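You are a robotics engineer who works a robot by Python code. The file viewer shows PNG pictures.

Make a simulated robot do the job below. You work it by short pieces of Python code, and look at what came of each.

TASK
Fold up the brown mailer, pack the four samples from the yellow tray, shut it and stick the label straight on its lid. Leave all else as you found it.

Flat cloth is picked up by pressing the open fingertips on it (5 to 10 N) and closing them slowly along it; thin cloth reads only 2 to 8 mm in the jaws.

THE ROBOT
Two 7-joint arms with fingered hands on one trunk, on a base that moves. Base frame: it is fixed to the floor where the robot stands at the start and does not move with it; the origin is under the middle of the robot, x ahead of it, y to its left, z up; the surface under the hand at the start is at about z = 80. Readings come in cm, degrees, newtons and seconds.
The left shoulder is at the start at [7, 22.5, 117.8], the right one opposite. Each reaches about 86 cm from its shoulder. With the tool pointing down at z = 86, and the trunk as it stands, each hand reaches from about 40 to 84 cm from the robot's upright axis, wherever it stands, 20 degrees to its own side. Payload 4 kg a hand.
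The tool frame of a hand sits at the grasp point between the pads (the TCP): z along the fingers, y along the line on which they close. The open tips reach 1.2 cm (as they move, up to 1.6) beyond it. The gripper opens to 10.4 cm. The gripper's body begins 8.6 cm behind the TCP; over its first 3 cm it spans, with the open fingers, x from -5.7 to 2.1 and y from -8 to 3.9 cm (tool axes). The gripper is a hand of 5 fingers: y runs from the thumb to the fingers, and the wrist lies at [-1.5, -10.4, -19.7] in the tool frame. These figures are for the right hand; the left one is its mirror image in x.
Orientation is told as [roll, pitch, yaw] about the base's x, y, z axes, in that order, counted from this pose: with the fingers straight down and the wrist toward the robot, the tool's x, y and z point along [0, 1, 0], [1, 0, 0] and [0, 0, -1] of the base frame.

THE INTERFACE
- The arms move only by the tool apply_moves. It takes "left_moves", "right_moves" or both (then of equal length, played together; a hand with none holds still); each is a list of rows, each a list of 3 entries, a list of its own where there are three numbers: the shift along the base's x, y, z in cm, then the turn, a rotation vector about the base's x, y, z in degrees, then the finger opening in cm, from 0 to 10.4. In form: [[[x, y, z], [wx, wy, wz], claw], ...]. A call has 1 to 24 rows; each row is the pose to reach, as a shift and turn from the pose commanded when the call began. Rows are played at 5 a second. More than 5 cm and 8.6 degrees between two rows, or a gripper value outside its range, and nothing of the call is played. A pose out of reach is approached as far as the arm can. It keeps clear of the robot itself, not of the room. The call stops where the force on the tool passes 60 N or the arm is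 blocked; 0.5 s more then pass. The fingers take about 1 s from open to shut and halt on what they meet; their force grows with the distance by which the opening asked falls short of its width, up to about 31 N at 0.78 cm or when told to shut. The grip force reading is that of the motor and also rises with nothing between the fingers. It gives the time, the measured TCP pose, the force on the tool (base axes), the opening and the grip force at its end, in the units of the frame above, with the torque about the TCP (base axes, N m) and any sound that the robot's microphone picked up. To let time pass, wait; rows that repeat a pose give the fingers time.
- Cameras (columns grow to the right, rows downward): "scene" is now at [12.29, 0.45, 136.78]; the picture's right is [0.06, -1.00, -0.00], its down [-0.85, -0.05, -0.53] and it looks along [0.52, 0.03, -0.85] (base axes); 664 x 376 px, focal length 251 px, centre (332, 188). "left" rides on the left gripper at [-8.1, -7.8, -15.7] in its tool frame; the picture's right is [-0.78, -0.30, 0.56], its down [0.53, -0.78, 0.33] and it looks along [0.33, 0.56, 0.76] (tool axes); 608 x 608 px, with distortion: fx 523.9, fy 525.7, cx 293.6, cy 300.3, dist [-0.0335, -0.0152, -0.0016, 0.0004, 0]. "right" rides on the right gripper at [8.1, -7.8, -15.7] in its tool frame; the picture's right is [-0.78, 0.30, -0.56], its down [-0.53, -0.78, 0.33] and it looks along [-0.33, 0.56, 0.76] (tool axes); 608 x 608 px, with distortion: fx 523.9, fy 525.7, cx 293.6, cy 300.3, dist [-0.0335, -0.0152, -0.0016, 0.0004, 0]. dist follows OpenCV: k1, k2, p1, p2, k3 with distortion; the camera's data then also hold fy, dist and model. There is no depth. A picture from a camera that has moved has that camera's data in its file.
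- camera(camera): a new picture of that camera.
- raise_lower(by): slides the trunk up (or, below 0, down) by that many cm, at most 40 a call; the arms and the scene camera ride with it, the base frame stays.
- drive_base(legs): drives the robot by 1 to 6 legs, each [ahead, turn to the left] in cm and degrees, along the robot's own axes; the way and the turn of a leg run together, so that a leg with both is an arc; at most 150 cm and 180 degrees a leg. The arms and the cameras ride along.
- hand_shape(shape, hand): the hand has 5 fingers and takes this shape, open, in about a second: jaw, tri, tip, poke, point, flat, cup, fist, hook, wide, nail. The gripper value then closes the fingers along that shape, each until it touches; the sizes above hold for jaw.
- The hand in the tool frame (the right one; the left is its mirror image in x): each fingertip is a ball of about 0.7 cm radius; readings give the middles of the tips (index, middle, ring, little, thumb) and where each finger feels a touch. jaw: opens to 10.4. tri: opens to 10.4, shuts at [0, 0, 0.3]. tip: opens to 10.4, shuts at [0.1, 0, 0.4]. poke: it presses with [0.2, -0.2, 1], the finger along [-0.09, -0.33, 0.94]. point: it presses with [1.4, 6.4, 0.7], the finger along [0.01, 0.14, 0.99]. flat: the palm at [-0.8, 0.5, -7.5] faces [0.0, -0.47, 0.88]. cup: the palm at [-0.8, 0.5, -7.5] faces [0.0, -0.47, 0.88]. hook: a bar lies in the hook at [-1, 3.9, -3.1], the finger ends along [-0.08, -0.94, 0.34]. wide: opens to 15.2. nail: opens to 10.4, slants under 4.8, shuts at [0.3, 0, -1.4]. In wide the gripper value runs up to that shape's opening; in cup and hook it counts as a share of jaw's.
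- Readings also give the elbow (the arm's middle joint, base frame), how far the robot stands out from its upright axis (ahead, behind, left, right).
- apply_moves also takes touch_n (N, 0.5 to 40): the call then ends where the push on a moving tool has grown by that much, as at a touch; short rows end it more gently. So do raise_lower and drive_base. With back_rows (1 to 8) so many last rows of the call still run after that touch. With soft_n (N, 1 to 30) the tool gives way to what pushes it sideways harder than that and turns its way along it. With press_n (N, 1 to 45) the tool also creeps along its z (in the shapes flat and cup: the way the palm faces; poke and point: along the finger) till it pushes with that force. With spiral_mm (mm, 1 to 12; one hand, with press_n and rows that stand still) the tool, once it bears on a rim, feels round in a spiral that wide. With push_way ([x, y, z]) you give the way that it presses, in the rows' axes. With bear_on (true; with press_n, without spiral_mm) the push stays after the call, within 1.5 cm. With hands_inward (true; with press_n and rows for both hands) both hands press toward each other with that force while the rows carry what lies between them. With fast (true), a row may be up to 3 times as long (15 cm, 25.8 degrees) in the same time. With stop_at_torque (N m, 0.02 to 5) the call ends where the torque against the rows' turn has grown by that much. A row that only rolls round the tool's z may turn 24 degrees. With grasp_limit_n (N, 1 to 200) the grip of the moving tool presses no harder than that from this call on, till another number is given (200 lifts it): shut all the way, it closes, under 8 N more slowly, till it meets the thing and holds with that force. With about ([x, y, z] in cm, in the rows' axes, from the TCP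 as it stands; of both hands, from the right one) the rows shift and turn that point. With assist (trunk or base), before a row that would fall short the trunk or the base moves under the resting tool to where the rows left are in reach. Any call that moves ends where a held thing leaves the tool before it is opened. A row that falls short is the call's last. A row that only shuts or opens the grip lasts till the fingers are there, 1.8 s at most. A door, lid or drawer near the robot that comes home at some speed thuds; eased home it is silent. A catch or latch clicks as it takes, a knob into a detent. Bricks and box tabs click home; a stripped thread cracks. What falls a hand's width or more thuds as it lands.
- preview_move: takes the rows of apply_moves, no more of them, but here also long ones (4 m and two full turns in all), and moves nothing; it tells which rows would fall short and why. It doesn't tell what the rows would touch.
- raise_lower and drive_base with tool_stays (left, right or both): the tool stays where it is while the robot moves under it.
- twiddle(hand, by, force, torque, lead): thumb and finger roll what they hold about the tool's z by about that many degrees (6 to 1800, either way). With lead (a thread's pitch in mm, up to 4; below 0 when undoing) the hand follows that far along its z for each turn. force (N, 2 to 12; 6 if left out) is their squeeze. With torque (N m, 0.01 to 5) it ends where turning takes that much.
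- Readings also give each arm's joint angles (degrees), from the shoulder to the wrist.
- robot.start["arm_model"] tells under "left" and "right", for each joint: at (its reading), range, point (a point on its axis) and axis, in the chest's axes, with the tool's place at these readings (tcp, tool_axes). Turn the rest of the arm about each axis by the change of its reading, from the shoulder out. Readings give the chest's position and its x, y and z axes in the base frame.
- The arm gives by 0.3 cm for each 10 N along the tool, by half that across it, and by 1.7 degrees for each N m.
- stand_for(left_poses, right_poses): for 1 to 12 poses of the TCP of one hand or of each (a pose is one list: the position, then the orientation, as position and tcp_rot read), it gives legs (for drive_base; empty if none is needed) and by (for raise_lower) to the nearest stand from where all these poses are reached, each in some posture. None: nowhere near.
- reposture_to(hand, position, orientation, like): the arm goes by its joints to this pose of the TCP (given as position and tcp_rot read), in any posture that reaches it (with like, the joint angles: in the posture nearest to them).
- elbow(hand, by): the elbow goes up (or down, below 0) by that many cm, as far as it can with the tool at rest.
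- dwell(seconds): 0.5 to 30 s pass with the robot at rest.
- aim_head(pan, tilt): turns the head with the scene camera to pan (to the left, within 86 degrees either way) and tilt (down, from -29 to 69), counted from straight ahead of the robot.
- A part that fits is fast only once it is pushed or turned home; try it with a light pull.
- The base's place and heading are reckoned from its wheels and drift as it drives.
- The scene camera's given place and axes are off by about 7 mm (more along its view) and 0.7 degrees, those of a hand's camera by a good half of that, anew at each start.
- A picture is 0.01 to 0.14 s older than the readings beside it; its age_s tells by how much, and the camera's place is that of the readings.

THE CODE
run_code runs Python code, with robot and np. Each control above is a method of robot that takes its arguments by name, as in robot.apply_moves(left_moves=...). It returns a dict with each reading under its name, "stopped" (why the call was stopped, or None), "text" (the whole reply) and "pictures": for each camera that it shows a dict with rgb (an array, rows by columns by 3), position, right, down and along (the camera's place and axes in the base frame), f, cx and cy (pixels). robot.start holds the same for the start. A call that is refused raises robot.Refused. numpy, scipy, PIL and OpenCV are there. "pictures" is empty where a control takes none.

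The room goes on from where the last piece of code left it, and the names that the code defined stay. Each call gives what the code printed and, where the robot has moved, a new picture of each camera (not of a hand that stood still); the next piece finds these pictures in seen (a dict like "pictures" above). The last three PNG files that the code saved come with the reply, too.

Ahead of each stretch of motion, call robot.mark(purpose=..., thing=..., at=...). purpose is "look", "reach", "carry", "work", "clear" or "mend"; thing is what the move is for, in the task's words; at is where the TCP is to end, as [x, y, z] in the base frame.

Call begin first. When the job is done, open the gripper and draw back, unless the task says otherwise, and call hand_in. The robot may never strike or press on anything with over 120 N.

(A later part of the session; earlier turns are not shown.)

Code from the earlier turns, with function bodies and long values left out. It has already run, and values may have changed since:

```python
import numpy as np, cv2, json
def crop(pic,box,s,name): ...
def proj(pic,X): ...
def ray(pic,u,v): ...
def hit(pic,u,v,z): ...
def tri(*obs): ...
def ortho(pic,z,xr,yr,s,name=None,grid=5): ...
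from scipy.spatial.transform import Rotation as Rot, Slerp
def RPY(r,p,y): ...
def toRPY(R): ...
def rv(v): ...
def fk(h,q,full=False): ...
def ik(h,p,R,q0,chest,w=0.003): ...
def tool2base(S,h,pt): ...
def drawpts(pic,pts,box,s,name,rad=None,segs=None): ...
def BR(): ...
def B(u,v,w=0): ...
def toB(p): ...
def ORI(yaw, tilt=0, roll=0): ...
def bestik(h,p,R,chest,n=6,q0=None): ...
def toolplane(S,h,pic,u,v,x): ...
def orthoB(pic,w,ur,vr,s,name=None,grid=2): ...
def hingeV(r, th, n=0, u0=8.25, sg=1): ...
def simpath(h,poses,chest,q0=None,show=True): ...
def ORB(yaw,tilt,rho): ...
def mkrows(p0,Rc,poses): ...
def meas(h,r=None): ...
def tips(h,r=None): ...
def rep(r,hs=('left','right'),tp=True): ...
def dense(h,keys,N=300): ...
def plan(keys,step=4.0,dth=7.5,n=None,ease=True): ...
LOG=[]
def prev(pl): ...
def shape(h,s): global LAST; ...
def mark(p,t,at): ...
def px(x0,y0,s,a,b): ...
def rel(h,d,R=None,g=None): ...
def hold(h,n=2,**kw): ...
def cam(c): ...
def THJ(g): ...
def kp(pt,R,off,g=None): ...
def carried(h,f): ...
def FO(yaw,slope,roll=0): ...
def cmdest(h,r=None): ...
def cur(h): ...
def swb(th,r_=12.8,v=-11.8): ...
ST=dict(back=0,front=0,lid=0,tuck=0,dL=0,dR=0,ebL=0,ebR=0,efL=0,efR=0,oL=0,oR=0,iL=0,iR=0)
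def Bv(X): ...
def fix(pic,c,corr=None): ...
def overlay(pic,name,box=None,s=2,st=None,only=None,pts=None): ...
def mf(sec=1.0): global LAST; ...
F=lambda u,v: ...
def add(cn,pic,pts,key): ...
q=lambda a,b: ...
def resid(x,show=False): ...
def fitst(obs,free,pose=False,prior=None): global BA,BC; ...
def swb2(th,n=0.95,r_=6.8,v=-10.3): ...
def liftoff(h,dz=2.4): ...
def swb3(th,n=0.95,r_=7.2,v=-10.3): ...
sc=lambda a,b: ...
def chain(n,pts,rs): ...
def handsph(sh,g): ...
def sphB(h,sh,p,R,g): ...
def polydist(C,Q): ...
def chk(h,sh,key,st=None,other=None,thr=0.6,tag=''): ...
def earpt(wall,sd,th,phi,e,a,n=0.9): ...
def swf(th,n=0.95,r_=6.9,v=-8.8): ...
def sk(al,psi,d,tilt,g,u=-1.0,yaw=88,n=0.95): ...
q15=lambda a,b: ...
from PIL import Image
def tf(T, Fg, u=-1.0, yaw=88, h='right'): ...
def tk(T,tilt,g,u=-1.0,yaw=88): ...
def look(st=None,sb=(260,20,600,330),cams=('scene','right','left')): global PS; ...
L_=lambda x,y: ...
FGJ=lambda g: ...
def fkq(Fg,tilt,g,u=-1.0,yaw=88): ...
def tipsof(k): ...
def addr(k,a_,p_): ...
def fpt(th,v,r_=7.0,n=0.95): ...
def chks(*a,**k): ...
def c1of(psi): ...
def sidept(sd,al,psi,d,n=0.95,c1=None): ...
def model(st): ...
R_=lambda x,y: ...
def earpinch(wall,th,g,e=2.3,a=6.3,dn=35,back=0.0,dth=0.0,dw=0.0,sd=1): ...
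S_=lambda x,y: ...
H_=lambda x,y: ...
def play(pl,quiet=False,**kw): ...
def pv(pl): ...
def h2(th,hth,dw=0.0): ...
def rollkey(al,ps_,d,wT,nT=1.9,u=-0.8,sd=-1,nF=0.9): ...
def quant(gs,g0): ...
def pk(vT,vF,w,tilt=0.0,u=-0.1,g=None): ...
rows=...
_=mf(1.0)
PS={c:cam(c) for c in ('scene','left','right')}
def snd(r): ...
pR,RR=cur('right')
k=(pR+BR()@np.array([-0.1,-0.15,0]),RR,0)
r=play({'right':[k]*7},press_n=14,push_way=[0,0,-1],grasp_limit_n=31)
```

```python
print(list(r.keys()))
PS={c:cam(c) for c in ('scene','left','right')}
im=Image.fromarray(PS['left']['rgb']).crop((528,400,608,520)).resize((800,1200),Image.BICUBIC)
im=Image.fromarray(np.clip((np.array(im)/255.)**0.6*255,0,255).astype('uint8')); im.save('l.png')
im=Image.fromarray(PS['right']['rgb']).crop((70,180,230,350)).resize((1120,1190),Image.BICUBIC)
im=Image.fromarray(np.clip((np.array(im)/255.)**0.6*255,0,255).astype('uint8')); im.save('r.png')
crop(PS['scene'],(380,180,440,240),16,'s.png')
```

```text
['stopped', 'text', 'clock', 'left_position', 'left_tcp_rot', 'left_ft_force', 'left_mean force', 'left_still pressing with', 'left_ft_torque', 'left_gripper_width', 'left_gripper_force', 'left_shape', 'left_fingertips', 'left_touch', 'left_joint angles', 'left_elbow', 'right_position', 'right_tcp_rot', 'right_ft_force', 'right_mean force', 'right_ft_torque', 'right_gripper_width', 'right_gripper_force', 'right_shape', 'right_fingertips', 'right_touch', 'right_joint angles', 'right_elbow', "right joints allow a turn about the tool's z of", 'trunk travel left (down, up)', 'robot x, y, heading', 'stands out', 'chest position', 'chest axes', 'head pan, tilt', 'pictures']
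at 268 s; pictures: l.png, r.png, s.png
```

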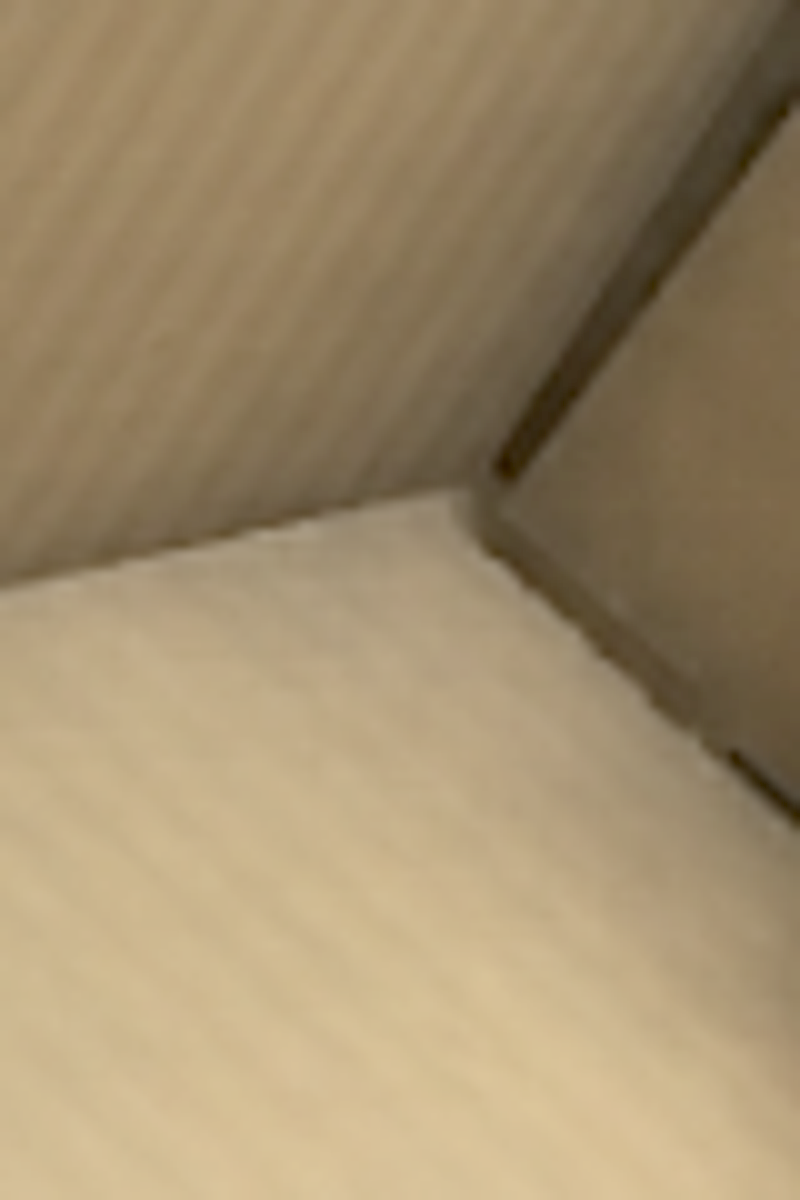

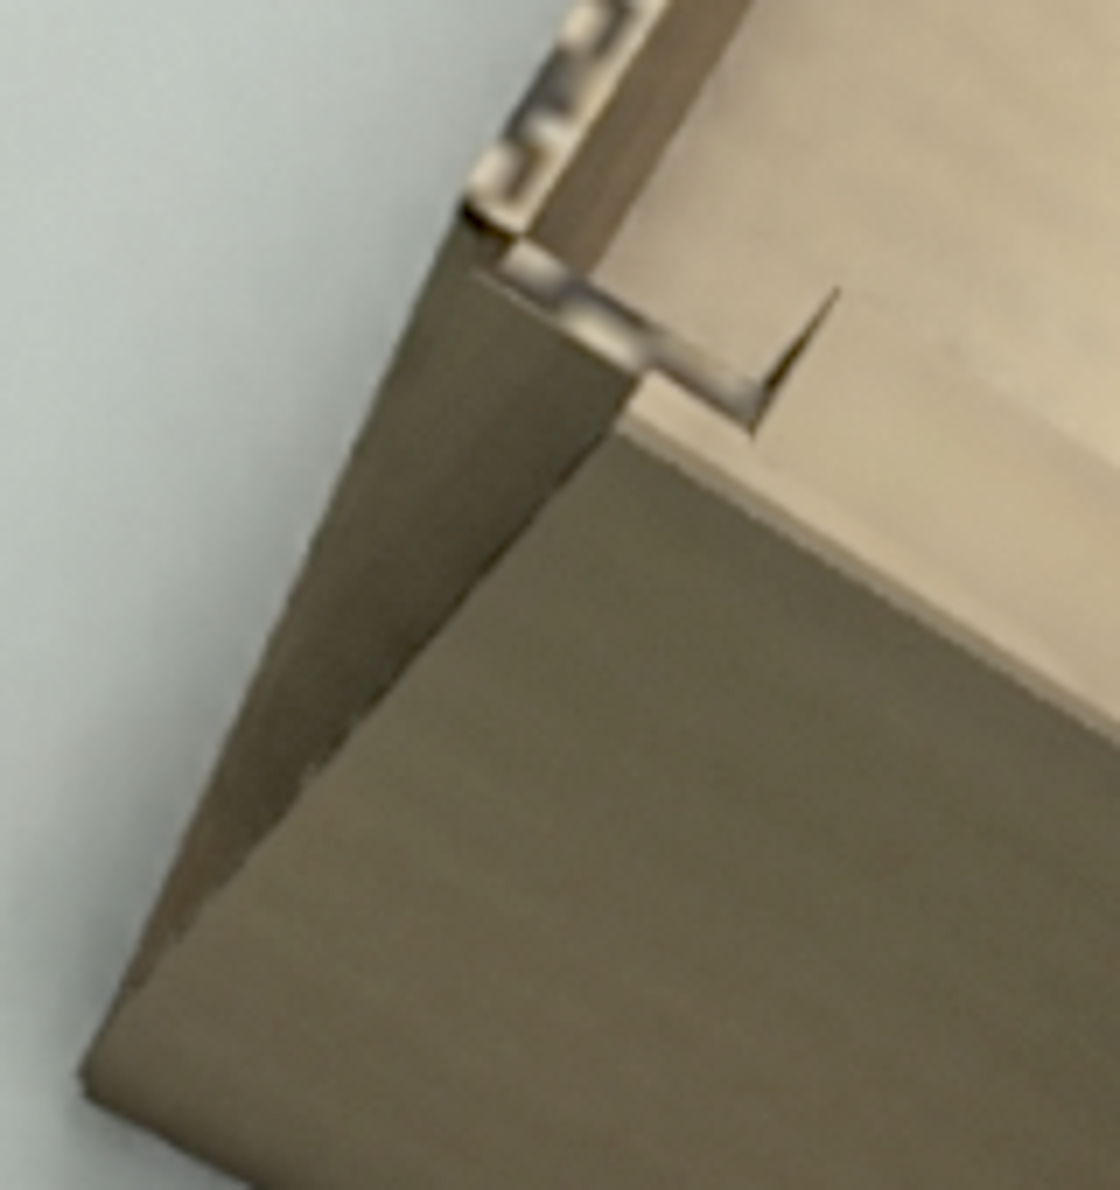

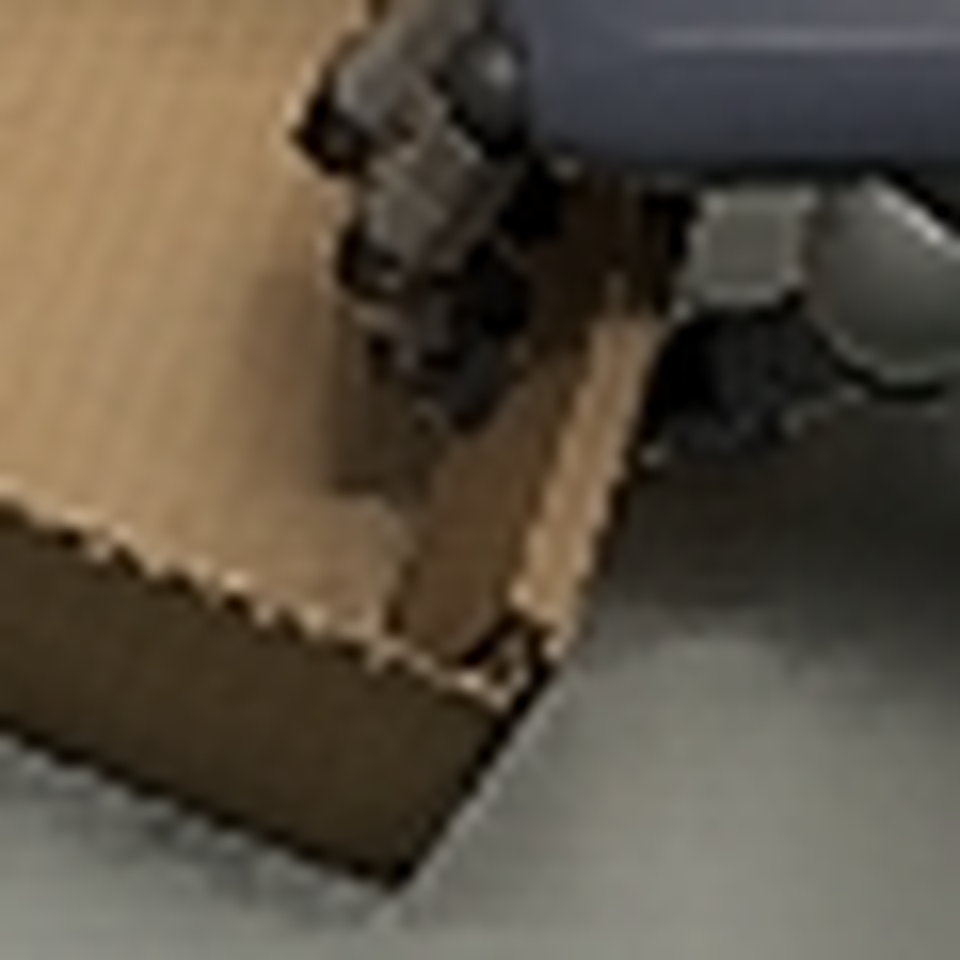

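```python
ps,pl_,pr=PS['scene'],PS['left'],PS['right']
crop(pl_,(200,420,608,608),3,'l.png'); crop(pr,(250,0,608,220),3.3,'r.png'); crop(ps,(245,25,495,245),5,'s.png')
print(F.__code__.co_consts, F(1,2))
```

```text
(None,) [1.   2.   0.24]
at 268 s; pictures: l.png, r.png, s.png
```

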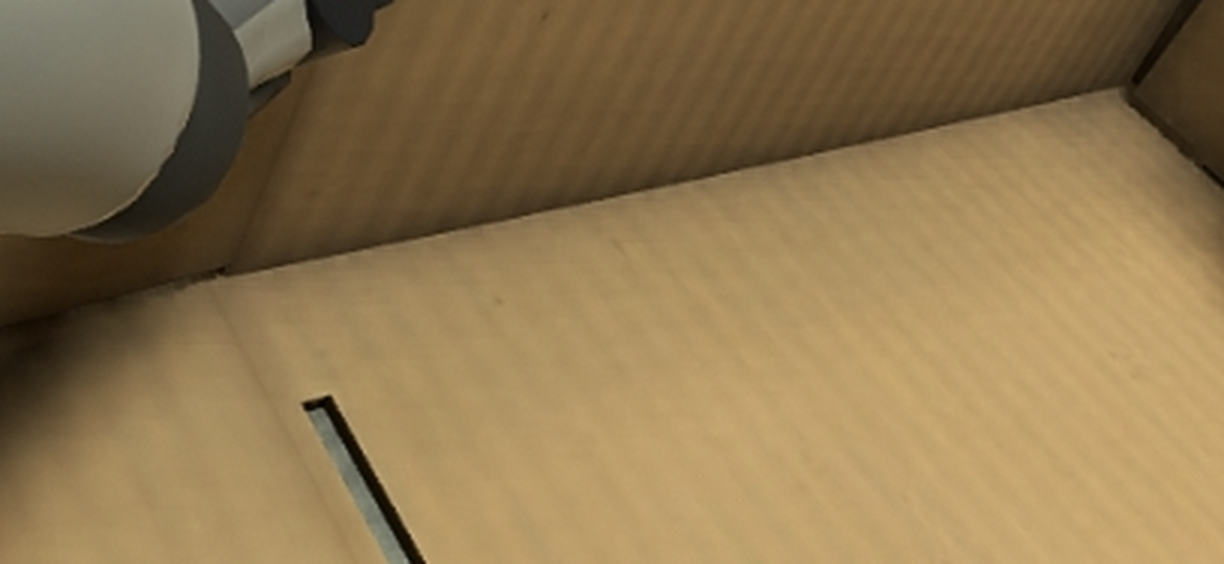

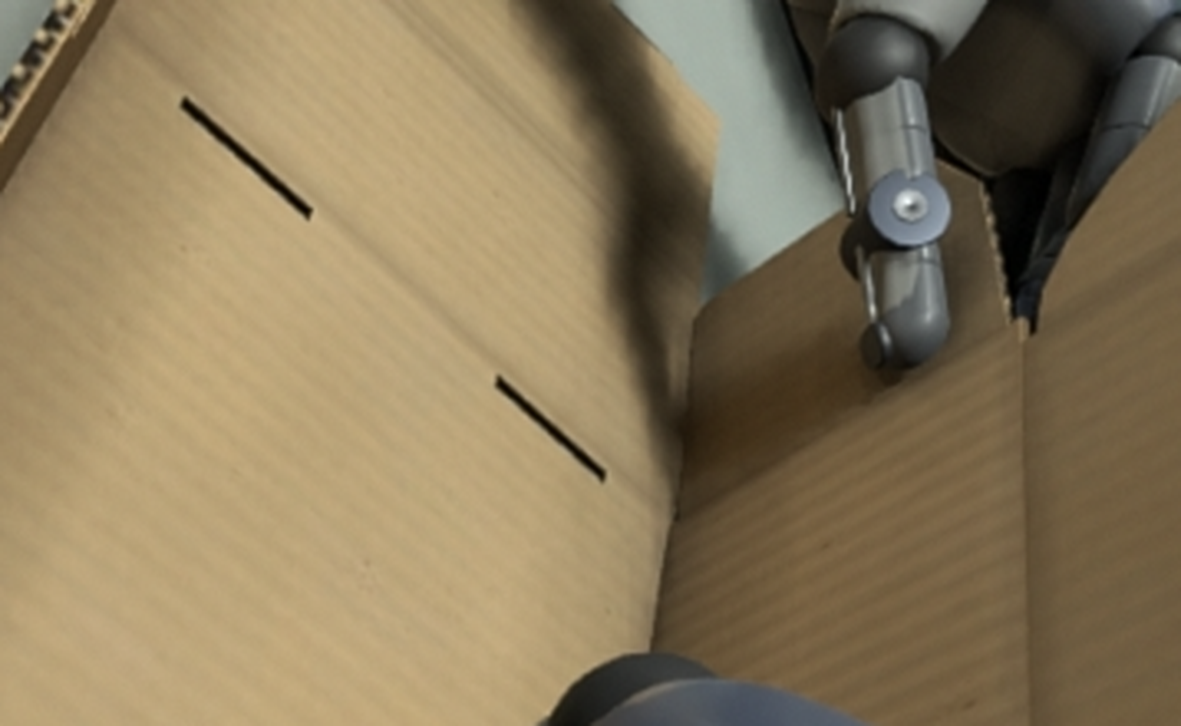

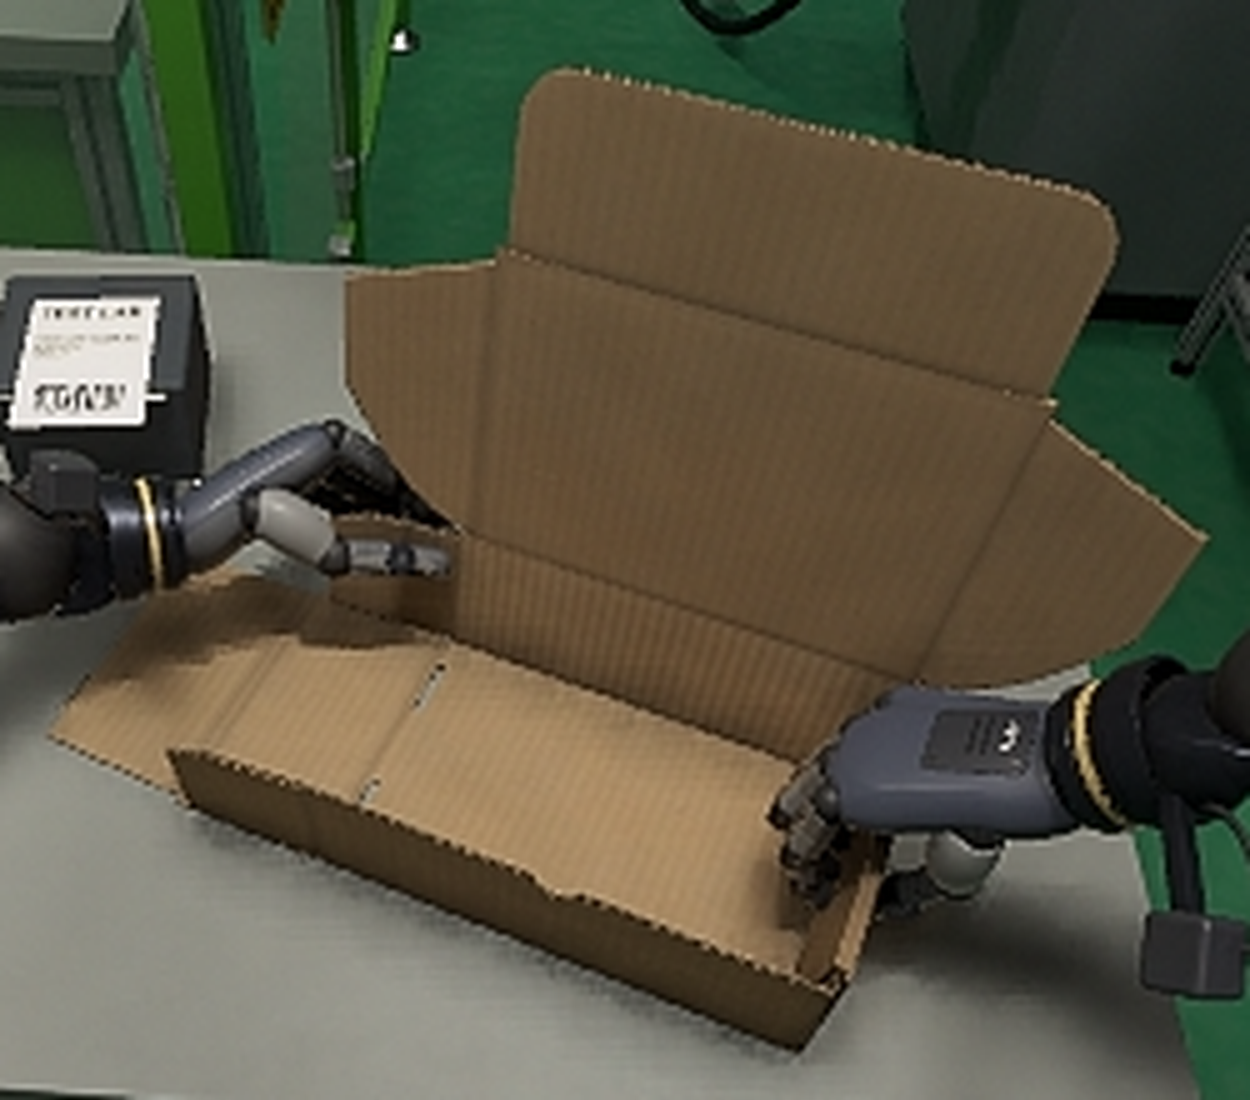

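```python
S_=lambda x,y:(245+x/5,25+y/5); L_=lambda x,y:(200+x/3,420+y/3); R_=lambda x,y:(250+x/3.3,y/3.3)
G3=lambda u,v,w: np.array([u,v,w],float)
obs=[('scene',ps,('iL',2),S_(50,737)),('scene',ps,('dR',6),S_(1208,538)),('scene',ps,('dL',6),S_(347,277)),('scene',ps,('front',2),S_(835,992)),('scene',ps,G3(-8.5,-12.8,0),S_(800,1053)),
('left',pl_,F(6.05,12.25),L_(302,404)),('left',pl_,F(6.05,11.8),L_(331,395)),('left',pl_,F(8.25,12.4),L_(222,275)),
('right',pr,F(-6.05,12.25),R_(183,97)),('right',pr,F(-2.7,12.25),R_(313,210)),('right',pr,F(2.7,12.25),R_(498,374)),('right',pr,F(6.05,12.25),R_(606,472)),('right',pr,('iL',1),R_(720,122)),
('right',pr,G3(-8.35,-12.85,0.05),(70+85/7,180+1085/7)),('right',pr,('front',2),(70+525/7,180+232/7))]
fitst(obs,['front','back'],pose=True)
fl=fix(pl_,'left'); fr=fix(pr,'right')
def hitB(pic,x,y,axis,val):
    o=toB(np.array(pic['position'])); d=BR().T@ray(pic,x,y); d=np.ravel(d)
    t=(val-o[axis])/d[axis]; return np.round(o+t*d,2)
print(ray(fl,300,300))
print('foot corner @u=7.7',hitB(fl,528+505/10,400+510/10,0,7.7))
print('tab start @u=5.9',hitB(fl,528+705/10,400+700/10,0,5.9))
print('shadow line',hitB(fl,528+485/10,400+540/10,2,0.24),hitB(fl,528+700/10,400+735/10,2,0.24),hitB(fl,528+790/10,400+825/10,2,0.24))
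print('back hinge far',hitB(fl,528+440/10,400+490/10,2,0.24))
for nm,(x,y),u_ in (('outer top outer',(615,428),-8.35),('outer top inner',(648,372),-8.35),('strip0',(752,432),-7.95),('strip1',(838,290),-7.95)):
    print(nm,hitB(fr,70+x/7,180+y/7,0,u_),hitB(fr,70+x/7,180+y/7,2,8.75))
print([np.round(toB(t_),2) for t_ in tips('right')])
```

```text
{'front': np.float64(84.6), 'back': np.float64(87.5)} [47.69 -6.57 80.  ] -20.24 res 2.0 0.83
[ 0.45813215 -0.79423109 -0.39913895]
foot corner @u=7.7 [  7.7  -12.36   0.26]
tab start @u=5.9 [  5.9  -11.9    0.38]
shadow line [  7.53 -11.81   0.24] [  5.75 -11.74   0.24] [  4.99 -11.62   0.24]
back hinge far [  7.98 -11.94   0.24]
outer top outer [ -8.35 -12.86   8.47] [ -8.38 -13.04   8.75]
outer top inner [ -8.35 -12.61   8.51] [ -8.38 -12.77   8.75]
strip0 [ -7.95 -12.7    8.68] [ -7.96 -12.74   8.75]
strip1 [ -7.95 -12.12   8.89] [ -7.93 -12.01   8.75]
[array([ -1.61, -11.1 ,   3.41]), array([  0.12, -11.1 ,   3.35]), array([  1.78, -11.05,   3.81]), array([  3.18, -11.21,   4.92]), array([ -1.18, -13.29,   3.7 ])]
at 268 s; pictures: none, as the robot has not moved
```

```python
pR,RR=cur('right'); print(toB(pR))
k=(pR+BR()@np.array([-0.05,-0.1,0]),RR,0)
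r=play({'right':[k]*7},press_n=28,push_way=[0,0,-1])
print(snd(r))
```

```text
[ -0.98482811 -12.21817427   3.28427579]
t 269.9 stopped: None | chest [-0.39, 0.11, 117.83]
  right tcpB [ -1.08 -12.25   3.59] rot [-0.5, -0.7, 68.3] F [-5.7, -6.9, 27.6] T [-0.04, -0.04, 0.15] w 1.47 30.8 q [31.3, 58.3, -47.4, 117.4, 75.8, -57.7, -25.0] elb [18.01, -49.76, 102.68]
     tipsB [[-1.68, -11.0, 3.28], [0.05, -10.99, 3.24], [1.71, -10.95, 3.71], [3.11, -11.12, 4.83], [-1.24, -13.15, 3.56]]
  > left_mean force: [4.61, 2.69, 10.74]
  > left_still pressing with: 12
  > left_touch: [[-0.64, 0.68, 0.3], [0.83, 0.17, 0.37], [2.54, -0.45, -0.19], -, [-0.1, 0.16, 0.13]]
  > right_mean force: [-5.94, -7.66, 26.64]
  > right_touch: [[0.68, 0.8, 0.35], [-1.02, 0.8, 0.32], [-2.87, 0.83, -0.11], [-4.22, 0.79, -1.21], [0.14, -0.44, 0.05]]
  > right joints allow a turn about the tool's z of: [130.0, -180.0]
[]
at 270 s; pictures: scene
```

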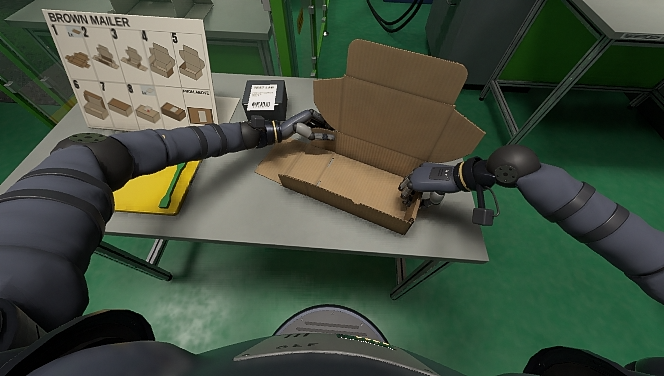

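```python
pM,RM=meas('right')[:2]; pR,RR=cur('right'); print(toB(pM),toB(pR))
k1=(B(-1.1,-12.3,3.55),RR,0); k2=(B(-1.1,-12.35,3.75),RR,2.8)
mark('work','brown mailer: check that the right wall is latched',k2[0])
r=play({'right':[k1,k2,k2,k2,k2,k2]})
print(snd(r),r['right_fingertips'])
PS={c:cam(c) for c in ('scene','left','right')}
im=Image.fromarray(PS['left']['rgb']).crop((528,400,608,520)).resize((800,1200),Image.BICUBIC)
im=Image.fromarray(np.clip((np.array(im)/255.)**0.6*255,0,255).astype('uint8')); im.save('l.png')
crop(PS['scene'],(380,180,440,240),16,'s.png')
```

```text
[ -1.08353194 -12.24756509   3.59      ] [ -1.03537075 -12.11588674   2.76017323]
t 271.6 stopped: None | chest [-0.07, 0.04, 117.84]
  right tcpB [ -1.09 -12.54   3.38] rot [0.1, -0.3, 68.0] F [1.1, 1.2, 0.4] T [0.0, -0.07, -0.03] w 2.95 0.1 q [31.0, 58.7, -47.4, 117.7, 75.9, -57.7, -24.6] elb [17.51, -49.92, 102.83]
     tipsB [[-1.6, -10.19, 3.0], [-0.0, -10.17, 3.02], [1.73, -10.33, 3.36], [3.27, -10.31, 4.61], [-1.25, -14.6, 3.05]]
  > left_mean force: [3.01, 1.91, 11.73]
  > left_still pressing with: 12
  > left_touch: [[-0.52, 0.83, 0.38], [0.91, -0.02, 0.28], [2.38, -0.65, -0.31], -, [-0.21, 0.27, 0.04]]
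  > right_mean force: [0.62, 1.4, 2.1]
  > right_touch: [[0.66, 1.63, 0.56], -, [-2.7, 1.65, 0.2], -, -]
  > right joints allow a turn about the tool's z of: [100.0, -180.0]
[] [[0.58, 2.33, 0.39], [-1.02, 2.4, 0.37], [-2.75, 2.29, 0.03], [-4.29, 2.37, -1.23], [0.09, -2.07, 0.32]]
at 272 s; pictures: scene, right, l.png, s.png
```

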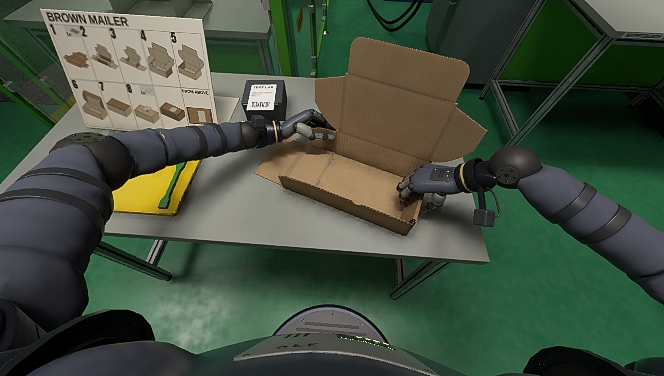

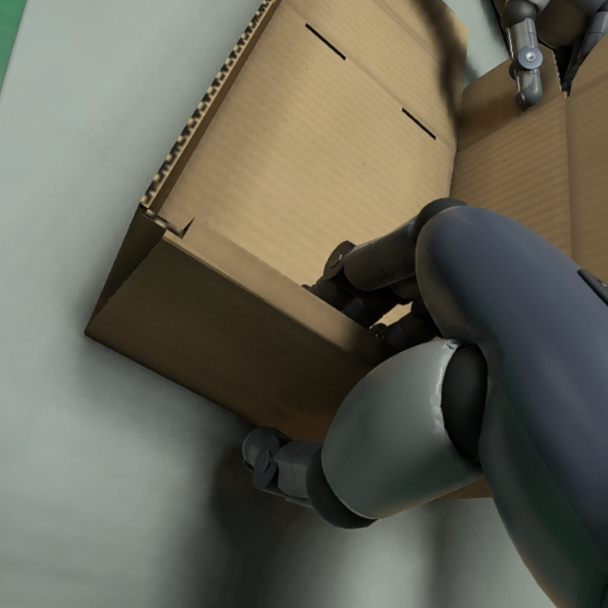

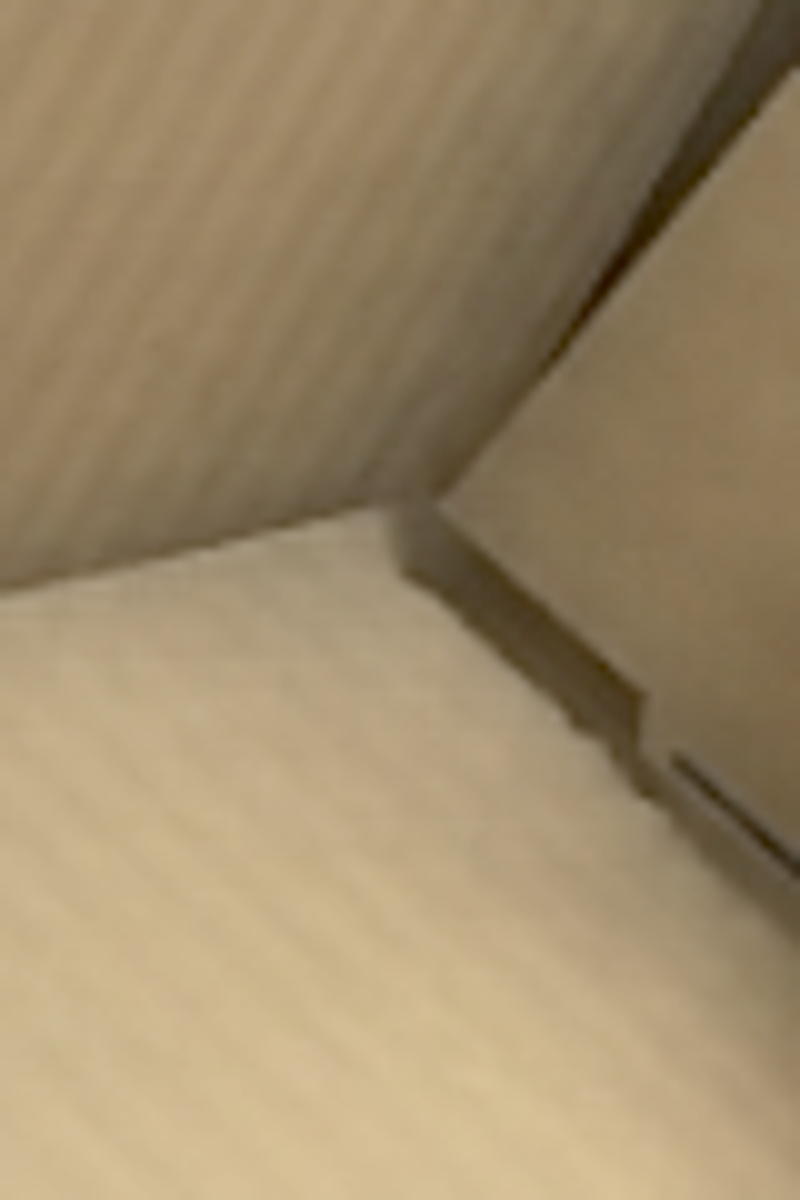

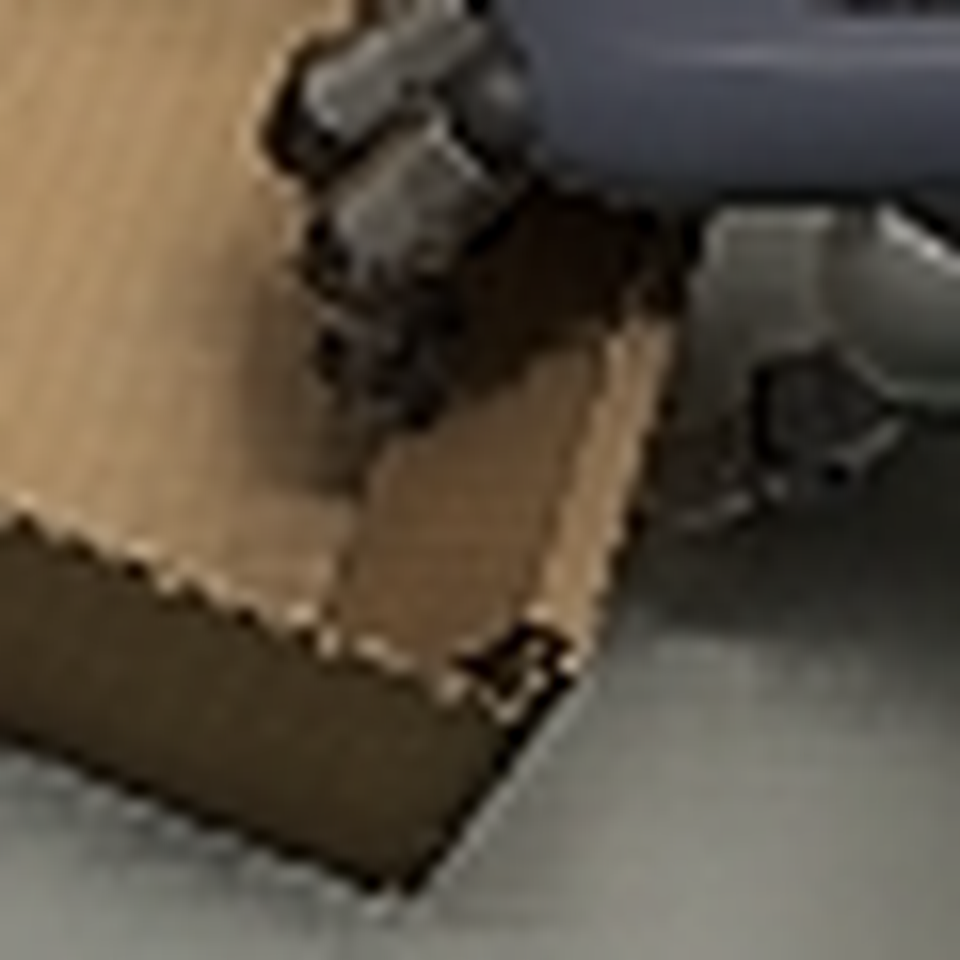

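```python
RR=ORI(88.5,0)
mark('work','brown mailer: press right inner wall out against the ears',B(-1.1,-12.6,2.6))
pR,Rc=cur('right'); print(toB(pR), np.round(Rot.from_matrix(Rc.T@RR).as_rotvec(degrees=True),1))
rows=[(B(-1.1,-12.6,3.0),RR,2.8),(B(-1.1,-12.65,2.65),RR,2.8)]
r=play({'right':rows},touch_n=8)
k=(cur('right')[0],RR,0)
r=play({'right':[k]*10},press_n=4,push_way=list(BR()@np.array([0,-1.,0])),grasp_limit_n=200)
print(snd(r),r['right_fingertips'])
```

```text
[ -1.09330886 -12.53894871   3.38      ] [ 0.3 -0.1 -0.3]
t 272.6 stopped: None | chest [-0.08, 0.04, 117.84]
  right tcpB [ -1.08 -12.5    2.6 ] rot [-0.2, 0.3, 68.7] F [1.0, 1.2, 1.3] T [0.05, 0.02, 0.03] w 3.02 0.0 q [30.6, 58.3, -47.9, 117.0, 75.4, -57.5, -25.6] elb [17.73, -50.01, 102.57]
     tipsB [[-1.56, -10.35, 2.18], [0.07, -10.33, 2.23], [1.6, -10.31, 2.48], [3.24, -10.21, 3.83], [-1.13, -14.74, 2.28]]
  > left_still pressing with: 12
  > left_touch: [[-0.61, 0.81, 0.31], [0.88, -0.02, 0.26], [2.42, -0.65, -0.3], -, [-0.2, 0.22, 0.1]]
  > right_touch: [[0.54, 1.54, 0.5], -, -, -, -]
  > right joints allow a turn about the tool's z of: [130.0, -180.0]
t 277.5 stopped: None | chest [-0.08, 0.02, 117.84]
  right tcpB [ -1.15 -13.38   2.65] rot [0.1, 0.1, 68.9] F [2.6, 3.4, -0.1] T [0.0, 0.05, 0.2] w 1.33 31.4 q [29.9, 59.8, -47.4, 117.3, 76.8, -56.7, -27.1] elb [17.01, -50.32, 102.77]
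     tipsB [[-1.76, -11.87, 2.34], [0.01, -11.75, 2.45], [1.51, -11.63, 2.65], [3.1, -11.68, 3.84], [-1.27, -13.66, 2.51]]
  > left_mean force: [1.0, 0.02, 11.35]
  > left_still pressing with: 12
  > left_touch: [[-0.64, 0.81, 0.35], [0.92, 0.09, 0.3], [2.44, -0.71, -0.43], -, [-0.18, 0.18, 0.1]]
  > right_mean force: [1.67, 2.71, 0.03]
  > right_touch: [[0.62, 1.13, 0.24], [-1.15, 1.2, 0.37], [-2.73, 1.21, 0.03], [-4.22, 1.26, -1.23], [0.09, 0.15, 0.11]]
  > right joints allow a turn about the tool's z of: [130.0, -180.0]
[] [[0.64, 1.5, 0.31], [-1.13, 1.65, 0.2], [-2.63, 1.79, -0.01], [-4.22, 1.76, -1.2], [0.12, -0.28, 0.14]]
at 278 s; pictures: scene, right
```

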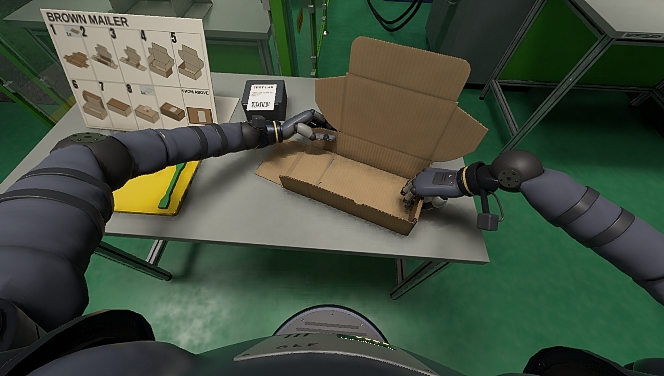

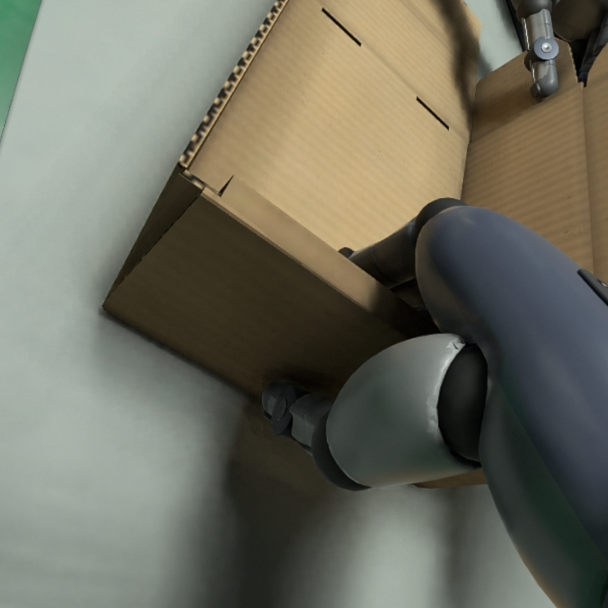

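```python
def footpic(name='l.png'):
    p=cam('left'); im=Image.fromarray(p['rgb']).crop((528,400,608,520)).resize((640,960),Image.BICUBIC)
    return Image.fromarray(np.clip((np.array(im)/255.)**0.6*255,0,255).astype('uint8'))
i1=footpic()
pR,RR=cur('right'); print(toB(pR))
k=(pR+BR()@np.array([0,0.25,0]),RR,0)
mark('work','brown mailer: press right wall top down so the tabs click',k[0])
r=play({'right':[k]*8},press_n=20,push_way=[0,0,-1])
print(snd(r))
i2=footpic(); im=Image.new('RGB',(1280,960)); im.paste(i1,(0,0)); im.paste(i2,(640,0)); im.save('l.png')
```

```text
[ -1.16480387 -13.44037308   2.65286098]
t 279.3 stopped: None | chest [-0.41, 0.04, 117.84]
  right tcpB [ -1.07 -13.22   2.2 ] rot [-0.5, -0.4, 68.8] F [-4.3, -4.0, 19.5] T [0.07, -0.12, 0.22] w 1.38 31.0 q [29.3, 59.4, -47.6, 116.6, 76.4, -55.9, -27.7] elb [16.95, -50.31, 102.72]
     tipsB [[-1.62, -11.8, 1.94], [0.07, -11.71, 2.01], [1.71, -11.71, 2.24], [3.19, -11.71, 3.45], [-1.19, -13.5, 2.06]]
  > left_mean force: [1.74, 0.16, 10.34]
  > left_still pressing with: 12
  > left_touch: [[-0.54, 0.81, 0.38], [0.98, 0.06, 0.27], [2.42, -0.61, -0.34], -, [-0.21, 0.2, 0.04]]
  > right_mean force: [-2.85, -3.9, 17.69]
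  > right_touch: [[0.56, 1.0, 0.21], [-1.17, 1.05, 0.24], [-2.79, 1.08, -0.05], [-4.25, 1.2, -1.22], [0.24, 0.11, 0.1]]
  > right joints allow a turn about the tool's z of: [110.0, -180.0]
[]
at 279 s; pictures: scene, right, l.png
```

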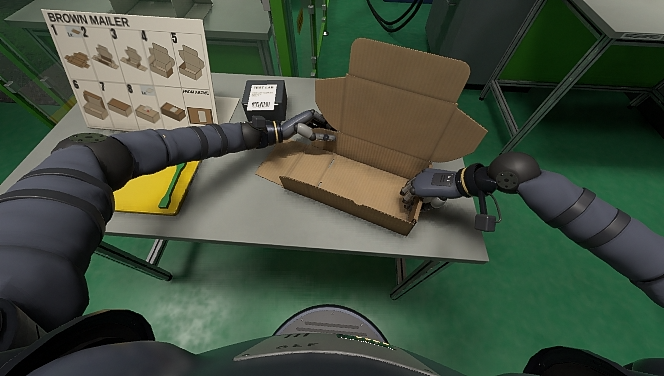

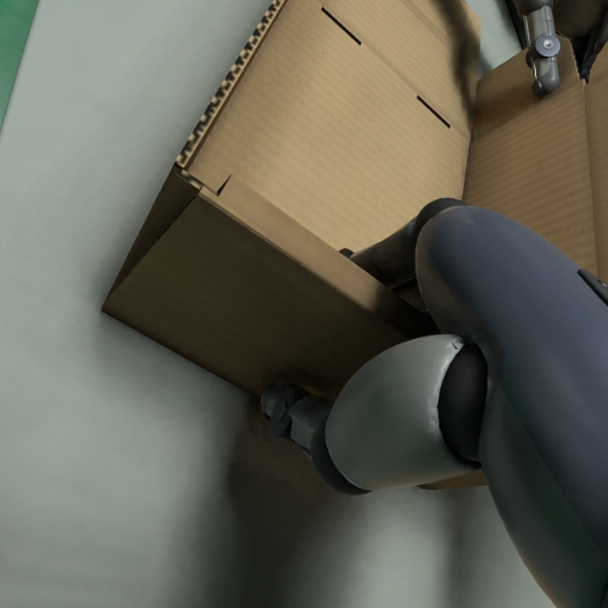

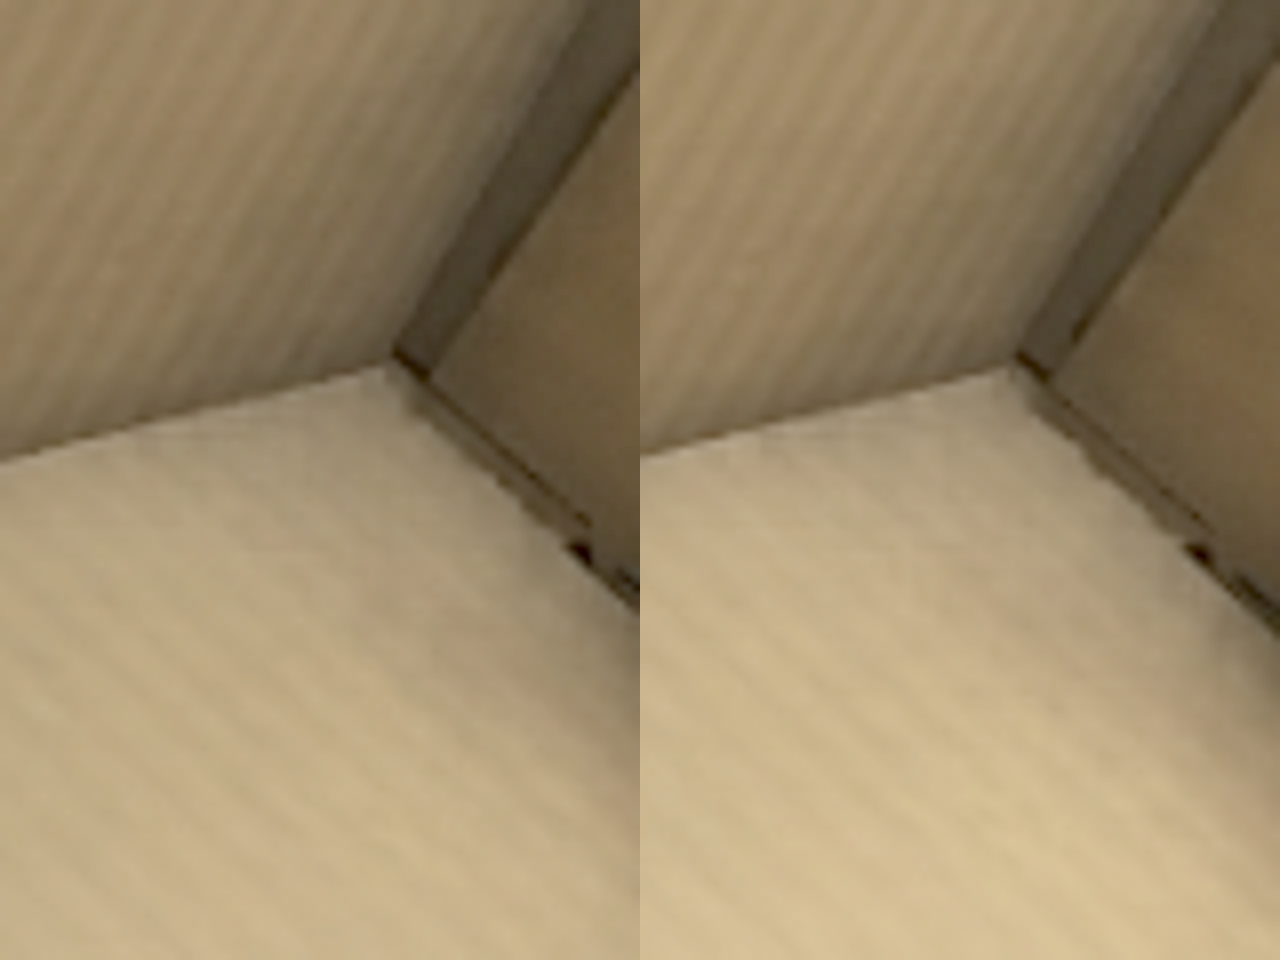

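```python
pR,RR=cur('right'); print(toB(pR))
c_=np.array([0,0.55,0.2]); pc=pR+RR@c_
rows=[kp(pc+BR()@np.array([0,-0.02*i,0]),ORI(88.5,t_),c_,0) for i,t_ in enumerate([0,0,-2,-4,-6,-8,-8,-8,-8])]
r=play({'right':rows},press_n=34,push_way=[0,0,-1])
print(snd(r))
i3=footpic(); im=Image.new('RGB',(1280,960)); im.paste(i2,(0,0)); im.paste(i3,(640,0)); im.save('l.png')
```

```text
[ -1.02306969 -13.14084296   1.61414782]
t 281.3 stopped: None | chest [-0.48, 0.01, 117.8]
  right tcpB [ -1.08 -13.23   2.  ] rot [-0.3, 7.3, 68.6] F [-5.7, -4.1, 33.8] T [0.21, -0.13, 0.15] w 1.47 30.4 q [34.2, 55.3, -50.4, 116.0, 70.6, -65.5, -21.5] elb [19.32, -48.68, 101.91]
     tipsB [[-1.7, -11.9, 1.64], [0.02, -11.87, 1.77], [1.75, -11.88, 1.89], [3.15, -11.65, 3.12], [-1.16, -13.68, 1.92]]
  > left_still pressing with: 12
  > left_touch: [[-0.59, 0.82, 0.31], [0.85, 0.14, 0.32], [2.32, -0.47, -0.3], -, [-0.12, 0.15, 0.05]]
  > right_touch: [[0.65, 0.97, 0.19], [-1.07, 1.03, 0.2], [-2.82, 0.97, 0.05], -, [0.11, 0.04, -0.01]]
  > right joints allow a turn about the tool's z of: [100.0, -180.0]
[]
at 281 s; pictures: scene, right, l.png
```

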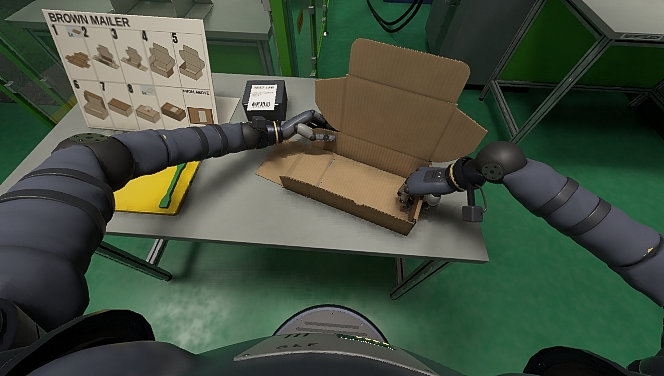

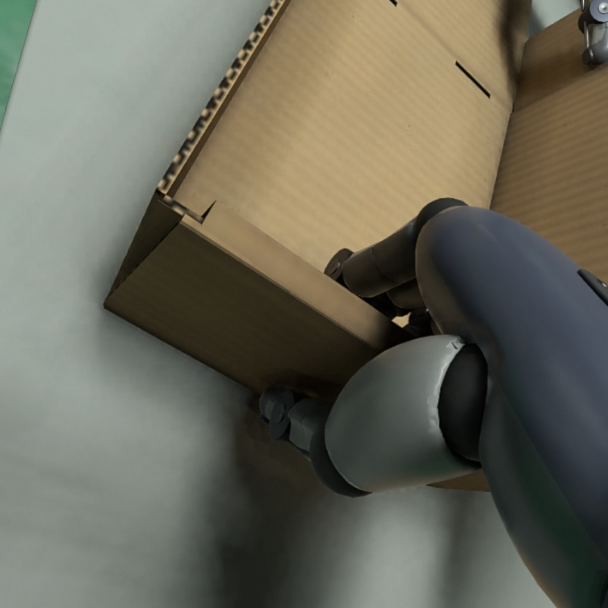

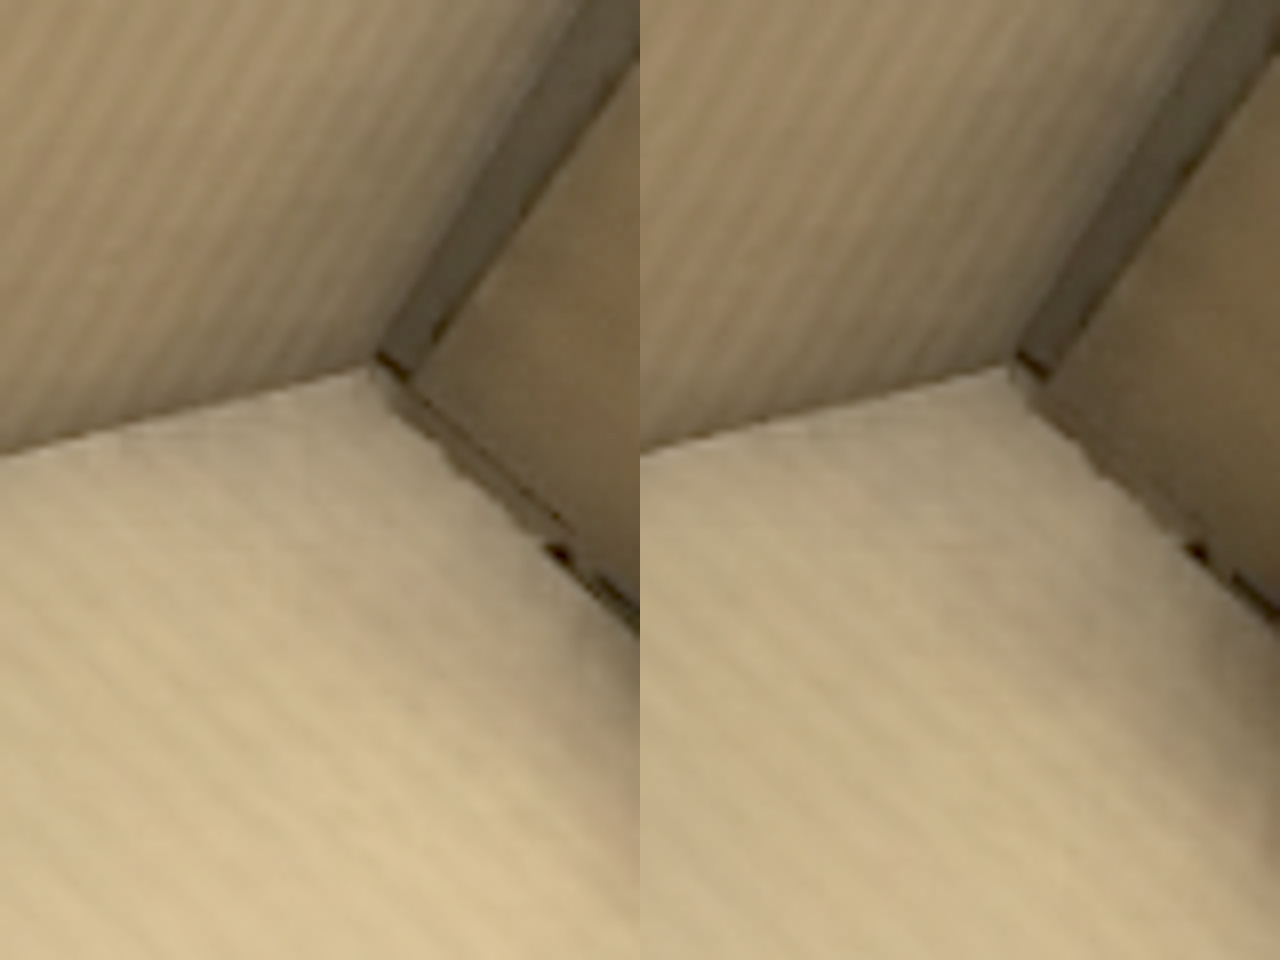

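```python
pr=cam('right'); fr=fix(pr,'right')
im=Image.fromarray(pr['rgb']).crop((140,170,250,260)).resize((1210,990),Image.BICUBIC)
im=Image.fromarray(np.clip((np.array(im)/255.)**0.7*255,0,255).astype('uint8')); im.save('r.png')
ps=cam('scene'); crop(ps,(380,180,440,240),16,'s.png')
print(r['text'])
```

```text
clock: 281.3
left_position: [59.95, 3.24, 86.21]
left_tcp_rot: [-65.3, -19.1, -22.3]
left_ft_force: [2.5, -0.2, 9.7]
left_still pressing with: 12
left_ft_torque: [0.0, -0.09, 0.01]
left_gripper_width: 0.22
left_gripper_force: 30.8
left_shape: jaw
left_fingertips: [[-0.46, 1.13, 0.28], [1.04, 0.54, 0.35], [2.73, -0.03, -0.34], [4.25, 0.59, -1.21], [-0.28, -0.21, 0.17]]
left_touch: [[-0.59, 0.82, 0.31], [0.85, 0.14, 0.32], [2.32, -0.47, -0.3], -, [-0.12, 0.15, 0.05]]
left_joint angles: [65.4, 31.9, -101.6, 61.8, 21.1, 40.7, 108.7]
left_elbow: [33.01, 38.39, 105.59]
right_position: [42.1, -18.61, 82.0]
right_tcp_rot: [-0.3, 7.3, 68.6]
right_ft_force: [-5.7, -4.1, 33.8]
right_ft_torque: [0.21, -0.13, 0.15]
right_gripper_width: 1.47
right_gripper_force: 30.4
right_shape: jaw
right_fingertips: [[0.64, 1.35, 0.19], [-1.08, 1.4, 0.06], [-2.81, 1.41, -0.05], [-4.21, 1.51, -1.3], [0.07, -0.44, 0.14]]
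right_touch: [[0.65, 0.97, 0.19], [-1.07, 1.03, 0.2], [-2.82, 0.97, 0.05], -, [0.11, 0.04, -0.01]]
right_joint angles: [34.2, 55.3, -50.4, 116.0, 70.6, -65.5, -21.5]
right_elbow: [19.32, -48.68, 101.91]
right joints allow a turn about the tool's z of: [100.0, -180.0]
trunk travel left (down, up): [-67.4, 26.6]
robot x, y, heading: [0.06, -0.21, -0.1]
stands out: [66.8, 27.0, 45.5, 56.6]
chest position: [-0.48, 0.01, 117.8]
chest axes: [[1.0, 0.0, 0.0043], [0.0, 1.0, -0.0005], [-0.0043, 0.0005, 1.0]]
head pan, tilt: [3.6, 58.3]
at 281 s; pictures: r.png, s.png
```

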